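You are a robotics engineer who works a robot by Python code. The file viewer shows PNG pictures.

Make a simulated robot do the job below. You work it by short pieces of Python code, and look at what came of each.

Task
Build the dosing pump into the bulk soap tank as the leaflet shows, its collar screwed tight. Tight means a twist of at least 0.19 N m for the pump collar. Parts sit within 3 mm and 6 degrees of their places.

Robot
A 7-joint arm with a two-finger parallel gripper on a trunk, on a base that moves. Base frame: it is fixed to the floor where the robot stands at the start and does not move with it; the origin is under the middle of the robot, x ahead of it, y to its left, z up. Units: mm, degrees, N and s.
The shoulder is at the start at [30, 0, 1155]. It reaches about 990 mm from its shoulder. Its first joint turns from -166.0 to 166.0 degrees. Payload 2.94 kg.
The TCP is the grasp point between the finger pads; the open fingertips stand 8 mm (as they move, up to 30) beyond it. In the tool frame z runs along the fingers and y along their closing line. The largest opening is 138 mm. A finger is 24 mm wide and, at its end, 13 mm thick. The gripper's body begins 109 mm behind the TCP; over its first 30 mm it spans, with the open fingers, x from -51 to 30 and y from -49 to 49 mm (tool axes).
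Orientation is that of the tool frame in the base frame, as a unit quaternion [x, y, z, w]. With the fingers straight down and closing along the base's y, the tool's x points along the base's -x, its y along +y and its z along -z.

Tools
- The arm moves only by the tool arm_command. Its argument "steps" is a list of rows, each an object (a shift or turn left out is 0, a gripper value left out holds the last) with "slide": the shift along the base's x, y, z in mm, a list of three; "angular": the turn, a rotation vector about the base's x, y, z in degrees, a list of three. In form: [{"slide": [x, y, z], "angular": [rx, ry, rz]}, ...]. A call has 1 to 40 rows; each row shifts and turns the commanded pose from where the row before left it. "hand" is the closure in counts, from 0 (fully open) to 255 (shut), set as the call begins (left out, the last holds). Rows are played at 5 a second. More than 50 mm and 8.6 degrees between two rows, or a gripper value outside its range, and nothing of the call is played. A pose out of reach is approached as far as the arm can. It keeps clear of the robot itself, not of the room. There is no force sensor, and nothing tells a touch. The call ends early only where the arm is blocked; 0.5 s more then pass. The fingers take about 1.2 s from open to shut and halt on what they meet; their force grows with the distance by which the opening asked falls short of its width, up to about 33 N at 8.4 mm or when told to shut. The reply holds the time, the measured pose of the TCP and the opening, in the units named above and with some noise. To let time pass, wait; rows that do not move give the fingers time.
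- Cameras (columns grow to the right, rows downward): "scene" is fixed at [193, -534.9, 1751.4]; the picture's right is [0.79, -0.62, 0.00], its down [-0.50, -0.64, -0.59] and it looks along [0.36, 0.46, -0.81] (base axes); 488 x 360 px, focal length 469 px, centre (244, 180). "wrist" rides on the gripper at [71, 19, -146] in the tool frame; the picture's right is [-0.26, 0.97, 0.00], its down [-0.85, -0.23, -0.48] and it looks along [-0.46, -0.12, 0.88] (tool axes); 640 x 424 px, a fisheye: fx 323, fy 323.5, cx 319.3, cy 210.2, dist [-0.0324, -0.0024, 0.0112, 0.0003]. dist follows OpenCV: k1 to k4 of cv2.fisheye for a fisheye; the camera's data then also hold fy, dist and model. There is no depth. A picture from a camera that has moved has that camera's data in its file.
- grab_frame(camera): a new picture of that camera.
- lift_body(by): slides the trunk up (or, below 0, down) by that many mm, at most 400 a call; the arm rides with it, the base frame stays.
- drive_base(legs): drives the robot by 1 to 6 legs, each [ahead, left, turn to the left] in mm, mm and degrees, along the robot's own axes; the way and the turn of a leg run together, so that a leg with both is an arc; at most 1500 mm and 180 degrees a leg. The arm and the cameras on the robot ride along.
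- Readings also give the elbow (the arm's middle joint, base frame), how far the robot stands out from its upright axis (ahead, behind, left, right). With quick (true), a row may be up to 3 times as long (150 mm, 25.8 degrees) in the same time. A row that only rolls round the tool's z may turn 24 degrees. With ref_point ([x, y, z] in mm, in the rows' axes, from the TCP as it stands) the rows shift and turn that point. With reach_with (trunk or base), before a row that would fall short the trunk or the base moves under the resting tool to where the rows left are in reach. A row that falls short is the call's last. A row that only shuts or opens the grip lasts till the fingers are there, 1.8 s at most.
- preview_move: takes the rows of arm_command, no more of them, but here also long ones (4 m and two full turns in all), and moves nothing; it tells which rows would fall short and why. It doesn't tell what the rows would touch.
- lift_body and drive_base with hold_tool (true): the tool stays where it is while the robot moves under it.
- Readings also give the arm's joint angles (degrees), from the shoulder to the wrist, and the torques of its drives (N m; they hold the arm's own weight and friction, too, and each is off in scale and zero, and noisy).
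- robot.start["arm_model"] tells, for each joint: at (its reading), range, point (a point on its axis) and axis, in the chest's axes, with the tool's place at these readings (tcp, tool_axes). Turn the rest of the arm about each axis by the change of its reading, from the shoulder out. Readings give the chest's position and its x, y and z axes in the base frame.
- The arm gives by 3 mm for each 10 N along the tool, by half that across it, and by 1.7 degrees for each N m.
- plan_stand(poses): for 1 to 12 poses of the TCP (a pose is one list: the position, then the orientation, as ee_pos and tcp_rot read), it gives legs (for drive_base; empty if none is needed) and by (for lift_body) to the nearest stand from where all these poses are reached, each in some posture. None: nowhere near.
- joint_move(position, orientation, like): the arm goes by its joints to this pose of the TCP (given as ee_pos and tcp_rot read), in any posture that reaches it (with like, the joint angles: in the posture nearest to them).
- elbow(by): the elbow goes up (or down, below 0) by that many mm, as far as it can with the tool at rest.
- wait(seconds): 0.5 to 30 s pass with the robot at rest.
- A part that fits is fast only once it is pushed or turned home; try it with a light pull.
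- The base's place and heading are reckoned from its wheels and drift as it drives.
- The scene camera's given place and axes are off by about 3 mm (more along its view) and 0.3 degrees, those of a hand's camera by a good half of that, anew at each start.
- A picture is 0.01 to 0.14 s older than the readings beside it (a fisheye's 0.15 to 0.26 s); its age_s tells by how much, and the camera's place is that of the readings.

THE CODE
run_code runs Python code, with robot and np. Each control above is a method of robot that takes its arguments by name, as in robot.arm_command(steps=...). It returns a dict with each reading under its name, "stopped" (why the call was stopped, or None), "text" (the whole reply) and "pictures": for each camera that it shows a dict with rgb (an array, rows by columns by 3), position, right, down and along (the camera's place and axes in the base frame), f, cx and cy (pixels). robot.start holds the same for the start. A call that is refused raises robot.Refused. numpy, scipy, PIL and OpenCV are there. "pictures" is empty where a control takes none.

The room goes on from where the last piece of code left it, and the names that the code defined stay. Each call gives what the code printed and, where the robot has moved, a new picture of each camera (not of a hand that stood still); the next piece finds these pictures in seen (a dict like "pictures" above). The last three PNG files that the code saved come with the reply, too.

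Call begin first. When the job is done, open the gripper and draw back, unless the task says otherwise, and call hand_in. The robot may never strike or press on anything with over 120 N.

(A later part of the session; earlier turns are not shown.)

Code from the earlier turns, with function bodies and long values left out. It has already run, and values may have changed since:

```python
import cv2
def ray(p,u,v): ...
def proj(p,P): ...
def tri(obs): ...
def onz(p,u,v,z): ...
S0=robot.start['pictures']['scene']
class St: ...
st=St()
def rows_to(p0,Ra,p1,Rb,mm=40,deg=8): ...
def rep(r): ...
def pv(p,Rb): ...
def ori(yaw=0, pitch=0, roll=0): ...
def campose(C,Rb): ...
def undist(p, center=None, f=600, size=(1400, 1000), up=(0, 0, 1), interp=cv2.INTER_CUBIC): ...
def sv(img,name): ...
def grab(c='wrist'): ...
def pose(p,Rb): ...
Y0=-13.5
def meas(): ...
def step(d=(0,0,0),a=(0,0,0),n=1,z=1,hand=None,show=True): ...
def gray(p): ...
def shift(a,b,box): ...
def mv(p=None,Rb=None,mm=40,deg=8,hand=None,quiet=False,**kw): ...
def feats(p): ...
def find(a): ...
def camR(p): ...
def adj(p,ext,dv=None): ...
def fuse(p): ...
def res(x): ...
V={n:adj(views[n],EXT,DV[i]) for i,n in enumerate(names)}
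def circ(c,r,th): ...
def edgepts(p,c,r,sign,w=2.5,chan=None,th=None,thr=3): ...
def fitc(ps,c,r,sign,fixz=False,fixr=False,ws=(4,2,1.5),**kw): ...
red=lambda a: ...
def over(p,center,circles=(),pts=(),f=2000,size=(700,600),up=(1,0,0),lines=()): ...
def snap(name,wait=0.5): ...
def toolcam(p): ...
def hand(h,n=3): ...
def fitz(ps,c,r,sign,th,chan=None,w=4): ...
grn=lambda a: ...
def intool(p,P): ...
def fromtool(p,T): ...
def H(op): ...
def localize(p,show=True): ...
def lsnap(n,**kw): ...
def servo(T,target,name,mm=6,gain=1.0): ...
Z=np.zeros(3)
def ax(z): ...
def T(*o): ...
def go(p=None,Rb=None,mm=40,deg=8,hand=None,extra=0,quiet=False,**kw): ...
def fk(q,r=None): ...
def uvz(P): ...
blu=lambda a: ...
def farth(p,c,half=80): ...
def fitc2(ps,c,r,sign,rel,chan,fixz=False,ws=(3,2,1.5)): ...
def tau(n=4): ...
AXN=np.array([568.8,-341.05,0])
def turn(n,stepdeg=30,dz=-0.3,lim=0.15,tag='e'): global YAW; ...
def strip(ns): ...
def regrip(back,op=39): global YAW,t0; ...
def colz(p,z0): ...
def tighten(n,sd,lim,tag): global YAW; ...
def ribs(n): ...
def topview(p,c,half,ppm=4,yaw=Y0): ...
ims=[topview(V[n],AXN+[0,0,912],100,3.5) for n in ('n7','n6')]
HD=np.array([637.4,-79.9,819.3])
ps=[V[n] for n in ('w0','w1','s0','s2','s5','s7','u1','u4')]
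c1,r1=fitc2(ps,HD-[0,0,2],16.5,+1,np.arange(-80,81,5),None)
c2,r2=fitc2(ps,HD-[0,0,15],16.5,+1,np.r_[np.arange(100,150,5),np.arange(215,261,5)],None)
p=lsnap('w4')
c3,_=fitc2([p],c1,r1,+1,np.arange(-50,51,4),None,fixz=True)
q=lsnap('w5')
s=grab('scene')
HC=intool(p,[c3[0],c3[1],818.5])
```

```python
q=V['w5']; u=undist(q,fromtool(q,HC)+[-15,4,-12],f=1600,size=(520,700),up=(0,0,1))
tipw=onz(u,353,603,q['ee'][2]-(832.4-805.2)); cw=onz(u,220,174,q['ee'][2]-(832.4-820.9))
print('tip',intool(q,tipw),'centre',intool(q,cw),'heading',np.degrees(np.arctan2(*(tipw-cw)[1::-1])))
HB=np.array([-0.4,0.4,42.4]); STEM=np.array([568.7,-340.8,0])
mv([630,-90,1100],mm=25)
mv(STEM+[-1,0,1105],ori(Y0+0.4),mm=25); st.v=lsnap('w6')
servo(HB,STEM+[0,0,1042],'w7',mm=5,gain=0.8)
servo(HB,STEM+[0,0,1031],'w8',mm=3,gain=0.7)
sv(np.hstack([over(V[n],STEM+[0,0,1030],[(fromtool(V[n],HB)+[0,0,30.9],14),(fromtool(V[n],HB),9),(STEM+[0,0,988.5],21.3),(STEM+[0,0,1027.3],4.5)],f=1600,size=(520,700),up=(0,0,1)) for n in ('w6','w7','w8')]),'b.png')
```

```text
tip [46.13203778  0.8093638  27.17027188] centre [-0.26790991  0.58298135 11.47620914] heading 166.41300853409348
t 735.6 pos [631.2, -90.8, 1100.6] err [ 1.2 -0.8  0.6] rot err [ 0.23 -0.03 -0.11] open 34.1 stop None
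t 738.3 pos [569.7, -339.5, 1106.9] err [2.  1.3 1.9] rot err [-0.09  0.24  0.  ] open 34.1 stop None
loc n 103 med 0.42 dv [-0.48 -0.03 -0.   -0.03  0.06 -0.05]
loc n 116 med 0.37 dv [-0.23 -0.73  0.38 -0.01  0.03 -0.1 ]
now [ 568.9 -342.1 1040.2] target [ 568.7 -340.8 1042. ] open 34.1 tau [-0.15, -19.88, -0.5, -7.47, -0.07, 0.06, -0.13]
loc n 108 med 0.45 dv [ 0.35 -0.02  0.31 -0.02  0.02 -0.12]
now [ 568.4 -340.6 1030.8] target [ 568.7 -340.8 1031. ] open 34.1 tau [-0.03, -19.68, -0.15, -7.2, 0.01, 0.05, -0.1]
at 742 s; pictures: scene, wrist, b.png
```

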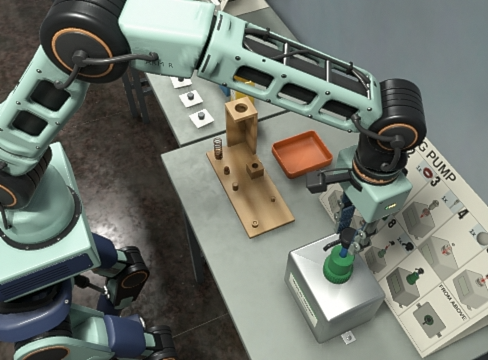

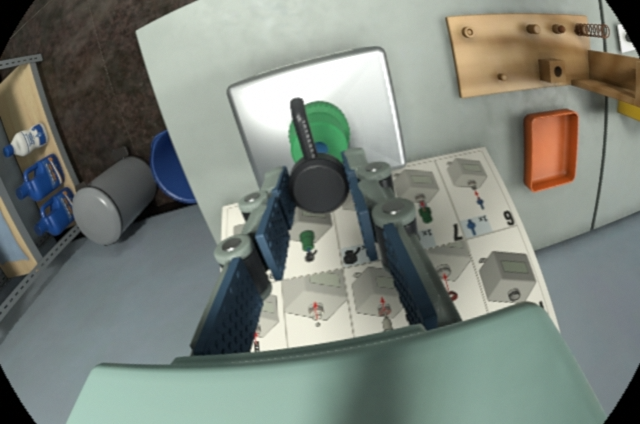

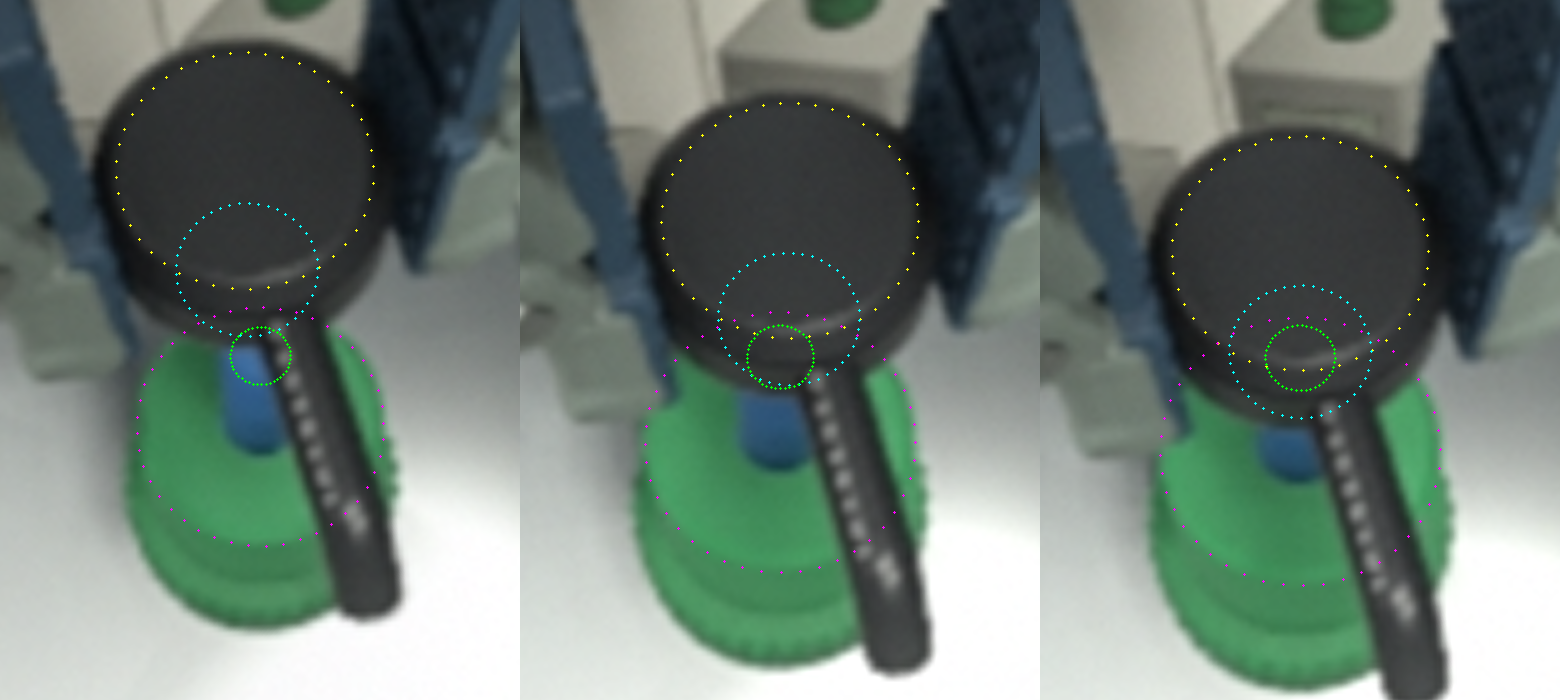

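```python
def force(d):
    P,Rt,pts,axs=fk(np.array(st.r['joint angles'])); P=P+Rt.apply([0,0,30])
    Jv=np.array([np.cross(a,(P-p0)/1000) for a,p0 in zip(axs,pts)])
    w=1/np.array([.2,.25,.2,.2,.08,.08,.05])
    return -np.linalg.lstsq(Jv*w[:,None],d*w,rcond=None)[0]  # force on the tool
t0=tau(6)
def press(zs,lim,tag,Tp):
    for i,z in enumerate(zs):
        cur=fromtool(st.v,Tp); d=np.array([*(STEM-cur)[:2]*0.4,z])
        mv(st.p+d,mm=1.5,quiet=True); F=force(tau(3)-t0)
        st.v=V[tag+str(i)]=localize(snap(tag+str(i),wait=0),show=False)
        print(i,'at',fromtool(st.v,Tp).round(1),'F',F.round(1),'open',st.r['opening'])
        if F[2]>lim: break
    return i
i=press([-3]*9,7,'x',HB)
s=grab('scene')
sv(np.hstack([over(V[n],STEM+[0,0,1030],[(fromtool(V[n],HB)+[0,0,30.9],14),(STEM+[0,0,988.5],21.3)],f=1600,size=(520,700),up=(0,0,1)) for n in ('x0','x%d'%i)]+[over(s,STEM+[0,0,1010],f=4000,size=(520,700),up=(0,0,1))]),'b.png')
```

```text
0 at [ 568.4 -340.8 1028. ] F [-0.   0.  -0.2] open 34.1
1 at [ 567.7 -341.8 1025.4] F [-0.1  0.1 -0.1] open 34.1
2 at [ 569.  -340.1 1022.3] F [-0.1 -0.   1.7] open 34.1
3 at [ 568.6 -340.7 1021.6] F [0.1 0.3 3.1] open 34.1
4 at [ 568.4 -341.2 1018.6] F [0.1 0.5 4.7] open 34.1
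5 at [ 568.9 -341.4 1017.6] F [-0.2  0.8  8.1] open 34.1
at 755 s; pictures: scene, wrist, b.png
```

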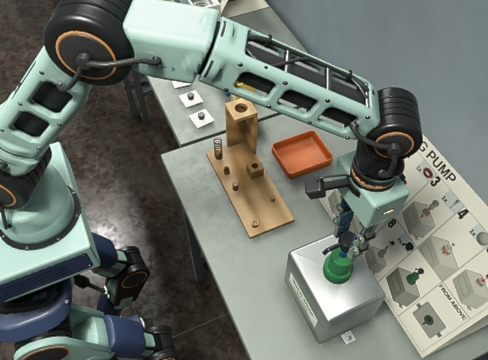

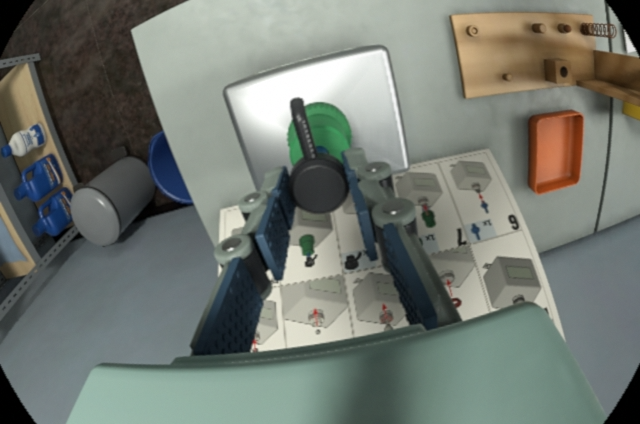

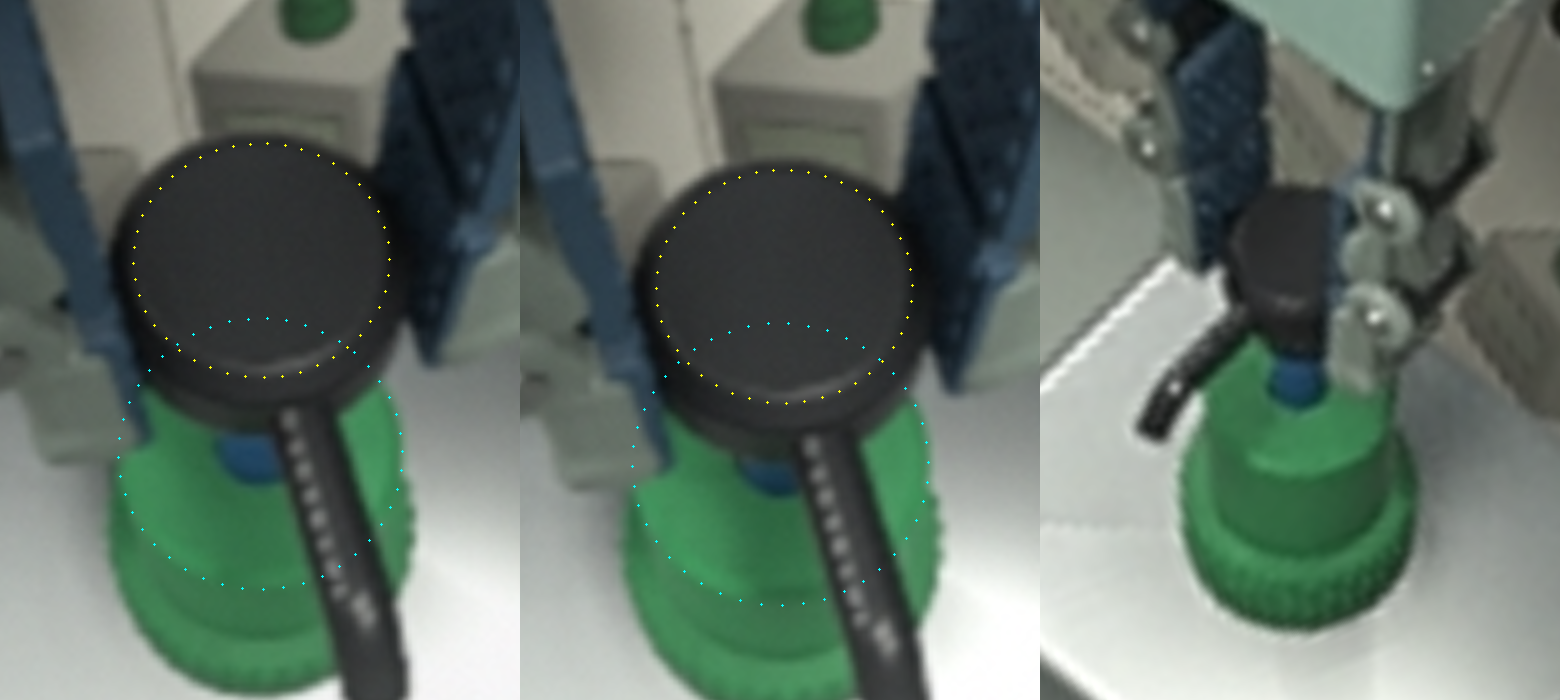

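```python
i=press([-2.5]*10,16,'y',HB)
s=grab('scene')
sv(np.hstack([over(V[n],STEM+[0,0,1030],[(fromtool(V[n],HB)+[0,0,30.9],14),(STEM+[0,0,988.5],21.3)],f=1600,size=(520,700),up=(0,0,1)) for n in ('y0','y%d'%i)]+[over(s,STEM+[0,0,1010],f=4000,size=(520,700),up=(0,0,1))]),'b.png')
```

```text
0 at [ 568.6 -340.5 1016.8] F [ 0.2  0.2 11.2] open 34.1
1 at [ 569.  -341.1 1013. ] F [0.1 0.8 9.6] open 34.1
2 at [ 568.5 -340.8 1012.3] F [ 0.1  0.  12.5] open 34.1
SHORT! clock: 760.5
ee_pos: [568.2, -340.6, 1054.7]
tcp_rot: [0.115, 0.993, -0.002, 0.002]
opening: 34.1
joint angles: [33.7, 33.3, 2.6, 80.9, -1.7, 65.6, -31.0]
joint torques: [-0.29, -9.84, -0.55, -2.53, -0.07, -0.15, -0.09]
elbow: [327.1, -107.4, 1438.3]
joints allow a turn about the tool's z of: [240.0, -170.0]
trunk travel left (down, up): [-376.0, 78.0]
robot x, y, heading: [147.0, 61.7, -13.5]
stands out: [555.0, 283.0, 283.0, 344.0]
chest position: [144.4, 65.8, 1155.8]
chest axes: [[0.9729, -0.2312, 0.0014], [0.2312, 0.9729, -0.0009], [-0.0012, 0.0012, 1.0]]
Traceback (most recent call last):
  File "code89", line 2, in <module>
    i=press([-2.5]*10,16,'y',HB)
  File "code88", line 11, in press
    mv(st.p+d,mm=1.5,quiet=True); F=force(tau(3)-t0)
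    ~~^^^^^^^^^^^^^^^^^^^^^^^^^^
  File "code14", line 3, in mv
    return go(p,Rb,mm,deg,hand,extra=1,quiet=quiet,**kw)
  File "code42", line 7, in go
    print('SHORT!',r['text']); raise RuntimeError('move fell short')
                               ^^^^^^^^^^^^^^^^^^^^^^^^^^^^^^^^^^^^^
RuntimeError: move fell short
at 761 s; pictures: scene, wrist
```

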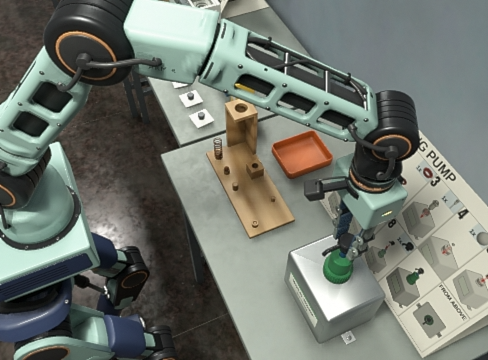

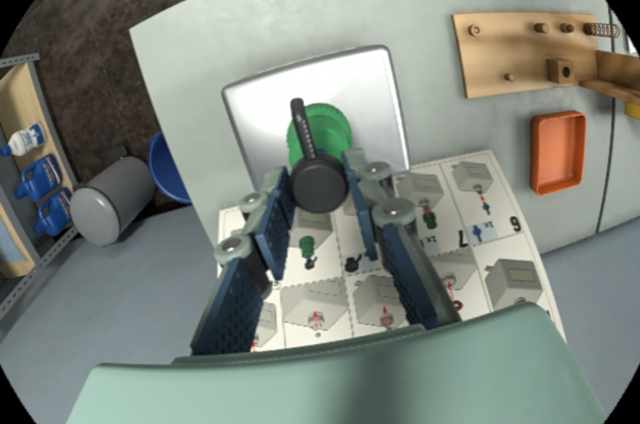

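```python
def probe(dz,tag):
    step((0,0,dz/2),n=2,show=False); F=force(tau(4)-t0)
    st.v=V[tag]=localize(snap(tag,wait=0),show=False); print(dz,'at',fromtool(st.v,HB).round(1),'F',F.round(1),'open',st.r['opening']); return F
probe(0,'y5'); F=probe(-2,'y6')
for j in range(12):
    F=probe(2.5 if F[2]>5 else 1.2,'y7')
    if F[2]<-3.0: break
sv(np.hstack([over(V[n],STEM+[0,0,1030],[(fromtool(V[n],HB)+[0,0,30.9],14),(STEM+[0,0,988.5],21.3)],f=1600,size=(520,700),up=(0,0,1)) for n in ('y5','y6','y7')]),'b.png')
```

```text
0 at [ 569.  -341.2 1012. ] F [-0.5  0.8 16.4] open 34.1
-2 at [ 569.1 -341.2 1012. ] F [-0.5  0.9 20.7] open 34.1
2.5 at [ 569.1 -341.  1012.1] F [-0.1  0.5 14.8] open 34.1
2.5 at [ 568.6 -340.8 1012.2] F [ 0.6 -0.3  9.2] open 34.1
2.5 at [ 568.9 -340.8 1012.3] F [-0.   0.2  5.9] open 34.1
2.5 at [ 568.9 -340.7 1012.4] F [0.2 0.1 2.4] open 34.1
1.2 at [ 567.7 -340.2 1012.3] F [-0.   0.   0.6] open 34.1
1.2 at [ 567.8 -340.1 1013. ] F [ 0.1 -0.  -1. ] open 34.1
1.2 at [ 567.6 -340.2 1012.9] F [-0.2  0.3 -2.8] open 34.1
1.2 at [ 567.8 -340.3 1013. ] F [-0.6  0.5 -5.4] open 34.1
at 780 s; pictures: scene, wrist, b.png
```

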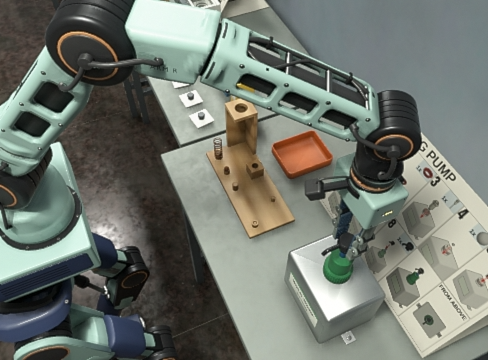

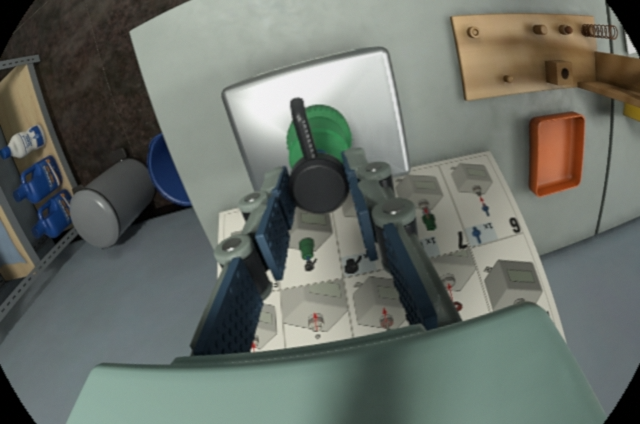

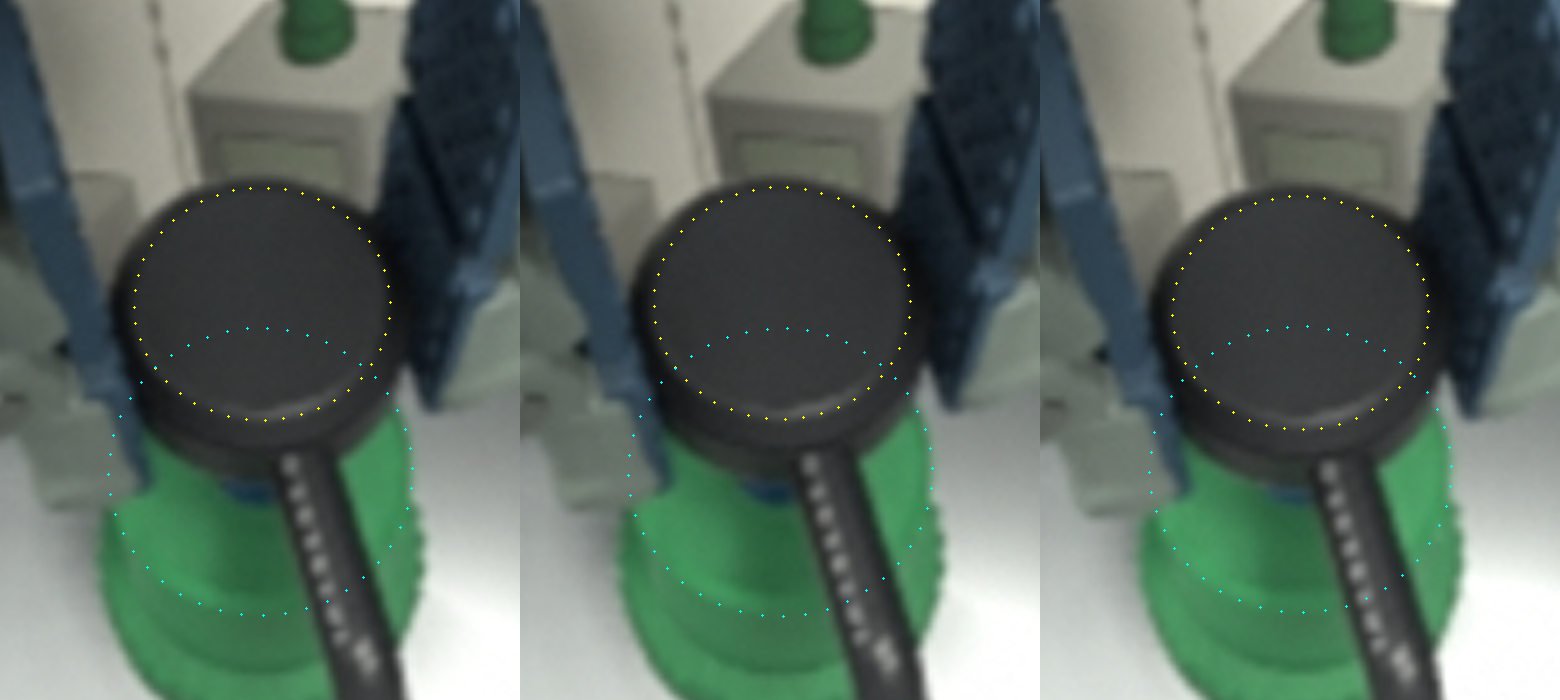

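```python
step((0.2,-0.15,-1.5),n=4,show=False); F=probe(0,'y8')
if F[2]>3: F=probe(1.5,'y8')
hand(H(44),4); hand(H(75),3)
st.p,st.R=meas()
mv(st.p+[0,0,55],ori(Y0),mm=10); a=lsnap('f0')
Rb=ori(Y0); mv(campose(AXN+[-10,0,1250],Rb),Rb,mm=15); b=lsnap('f1')
mv(AXN+[-10,-50,1090],ori(Y0+70,25),mm=15); c=lsnap('f2'); print(st.r['joint angles'])
for n in ('f0','f1','f2'): V[n+'u']=undist(V[n],AXN+[-10,2,1005],f=1500,size=(520,800),up=(0,0,1) if n!='f1' else (0.972,-0.2337,0))
sv(np.hstack([V[n+'u']['rgb'] for n in ('f0','f1','f2')]),'b.png')
im=topview(b,AXN+[0,0,1036],80,5); cv2.line(im,(400,0),(400,800),(255,255,0),1); sv(im,'t.png')
```

```text
0 at [ 569.  -341.2 1012.6] F [-0.5  0.5  5.2] open 34.1
1.5 at [ 568.7 -341.  1012.7] F [ 0.4 -0.5  2.3] open 34.1
hand 174 opening 44.1 [568.6, -339.9, 1053.7]
hand 117 opening 73.8 [568.6, -339.9, 1053.7]
t 788.7 pos [569.9, -342.4, 1108.4] err [ 1.3 -2.5 -0.3] rot err [ 0.31 -0.27 -0.17] open 73.8 stop None
loc n 106 med 0.49 dv [-0.33  0.47  0.39 -0.02 -0.01 -0.01]
t 790.8 pos [623.4, -377.1, 1103.8] err [-0.  -1.  -0.2] rot err [ 0.33 -0.15 -0.17] open 73.8 stop None
loc n 138 med 0.37 dv [-0.6   0.26  0.47 -0.02  0.04 -0.09]
t 793.6 pos [558.7, -392.6, 1090.8] err [-0.1 -1.6  0.8] rot err [0.16 0.27 0.22] open 73.8 stop None
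loc n 160 med 0.38 dv [-0.71 -0.15  0.51 -0.02  0.01 -0.02]
[57.1, 48.1, 23.4, 55.9, 6.0, 87.6, -110.2]
at 794 s; pictures: scene, wrist, b.png, t.png
```

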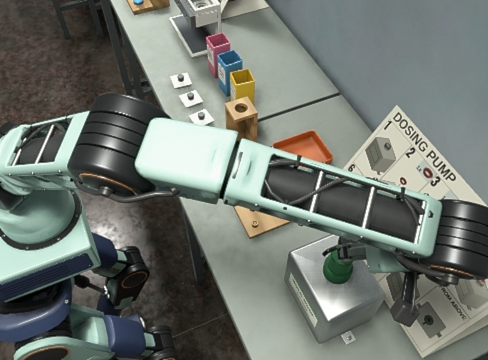

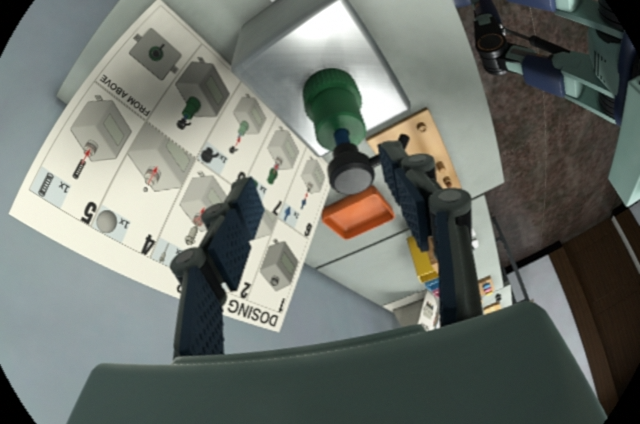

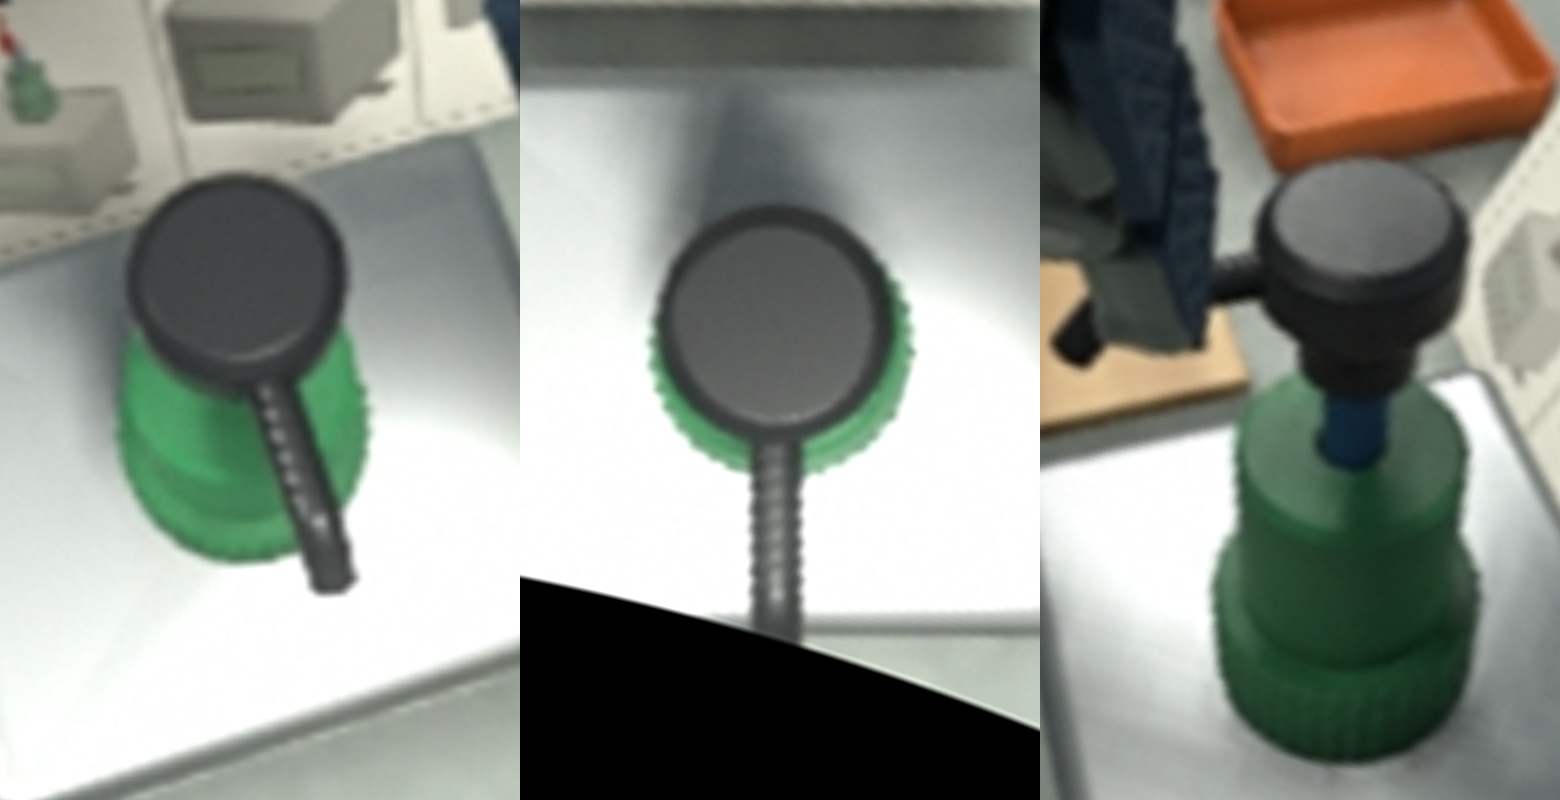

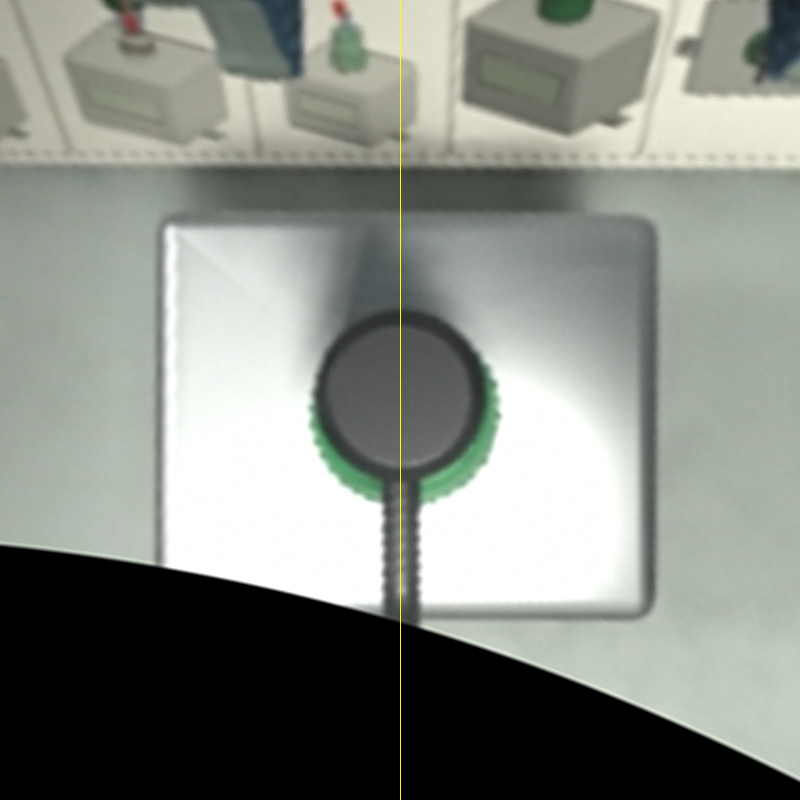

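```python
mv(st.p+[-10,0,70],ori(Y0+40,10),mm=20)
mv([500,-200,1170],ori(Y0,10),mm=25,hand=0)
mv([480,230,1170],ori(Y0,0),mm=30)
robot.wait(seconds=2); s=grab('scene')
sv(np.hstack([cv2.resize(a[60:360,170:470],None,fx=2.6,fy=2.6,interpolation=cv2.INTER_CUBIC) for a in (S0['rgb'],s['rgb'])]),'s.png')
print(st.r['opening'],st.r['ee_pos'])
```

```text
t 795.5 pos [547.8, -392.2, 1160.4] err [-1.  -1.1  0.4] rot err [ 0.21  0.15 -0.02] open 73.8 stop None
t 797.6 pos [500.6, -199.9, 1169.7] err [ 0.6  0.1 -0.3] rot err [ 0.03 -0.06 -0.1 ] open 137.8 stop None
t 803.0 pos [480.8, 230.8, 1170.2] err [0.8 0.8 0.2] rot err [ 0.34 -0.04 -0.17] open 137.8 stop None
137.8 [480.8, 230.8, 1170.2]
at 805 s; pictures: scene, wrist, s.png
```

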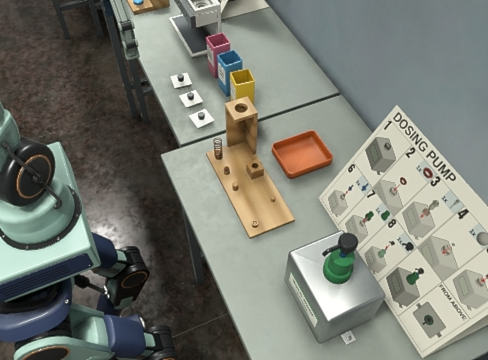

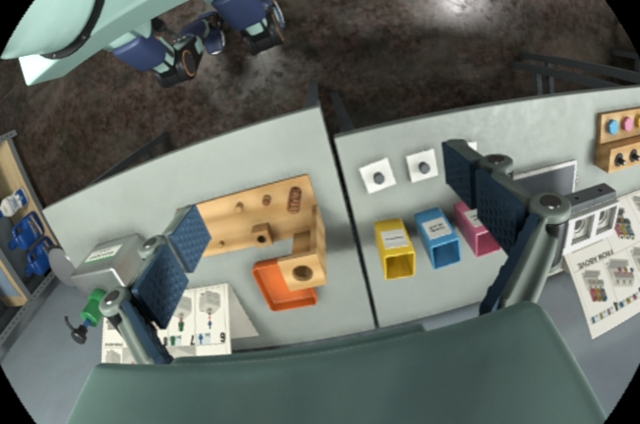

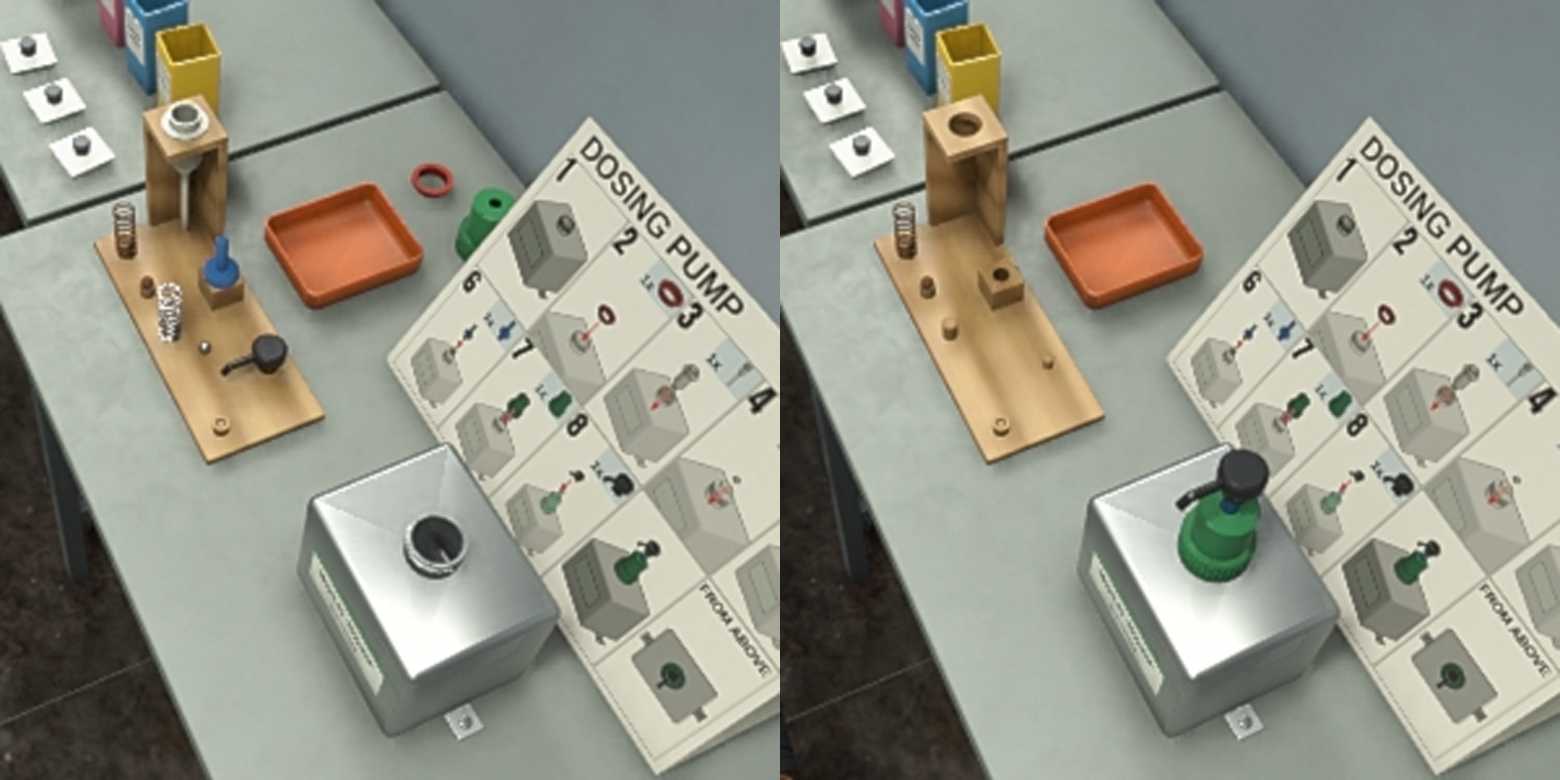

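Request:
hand_in()

```text
Handed in.
```

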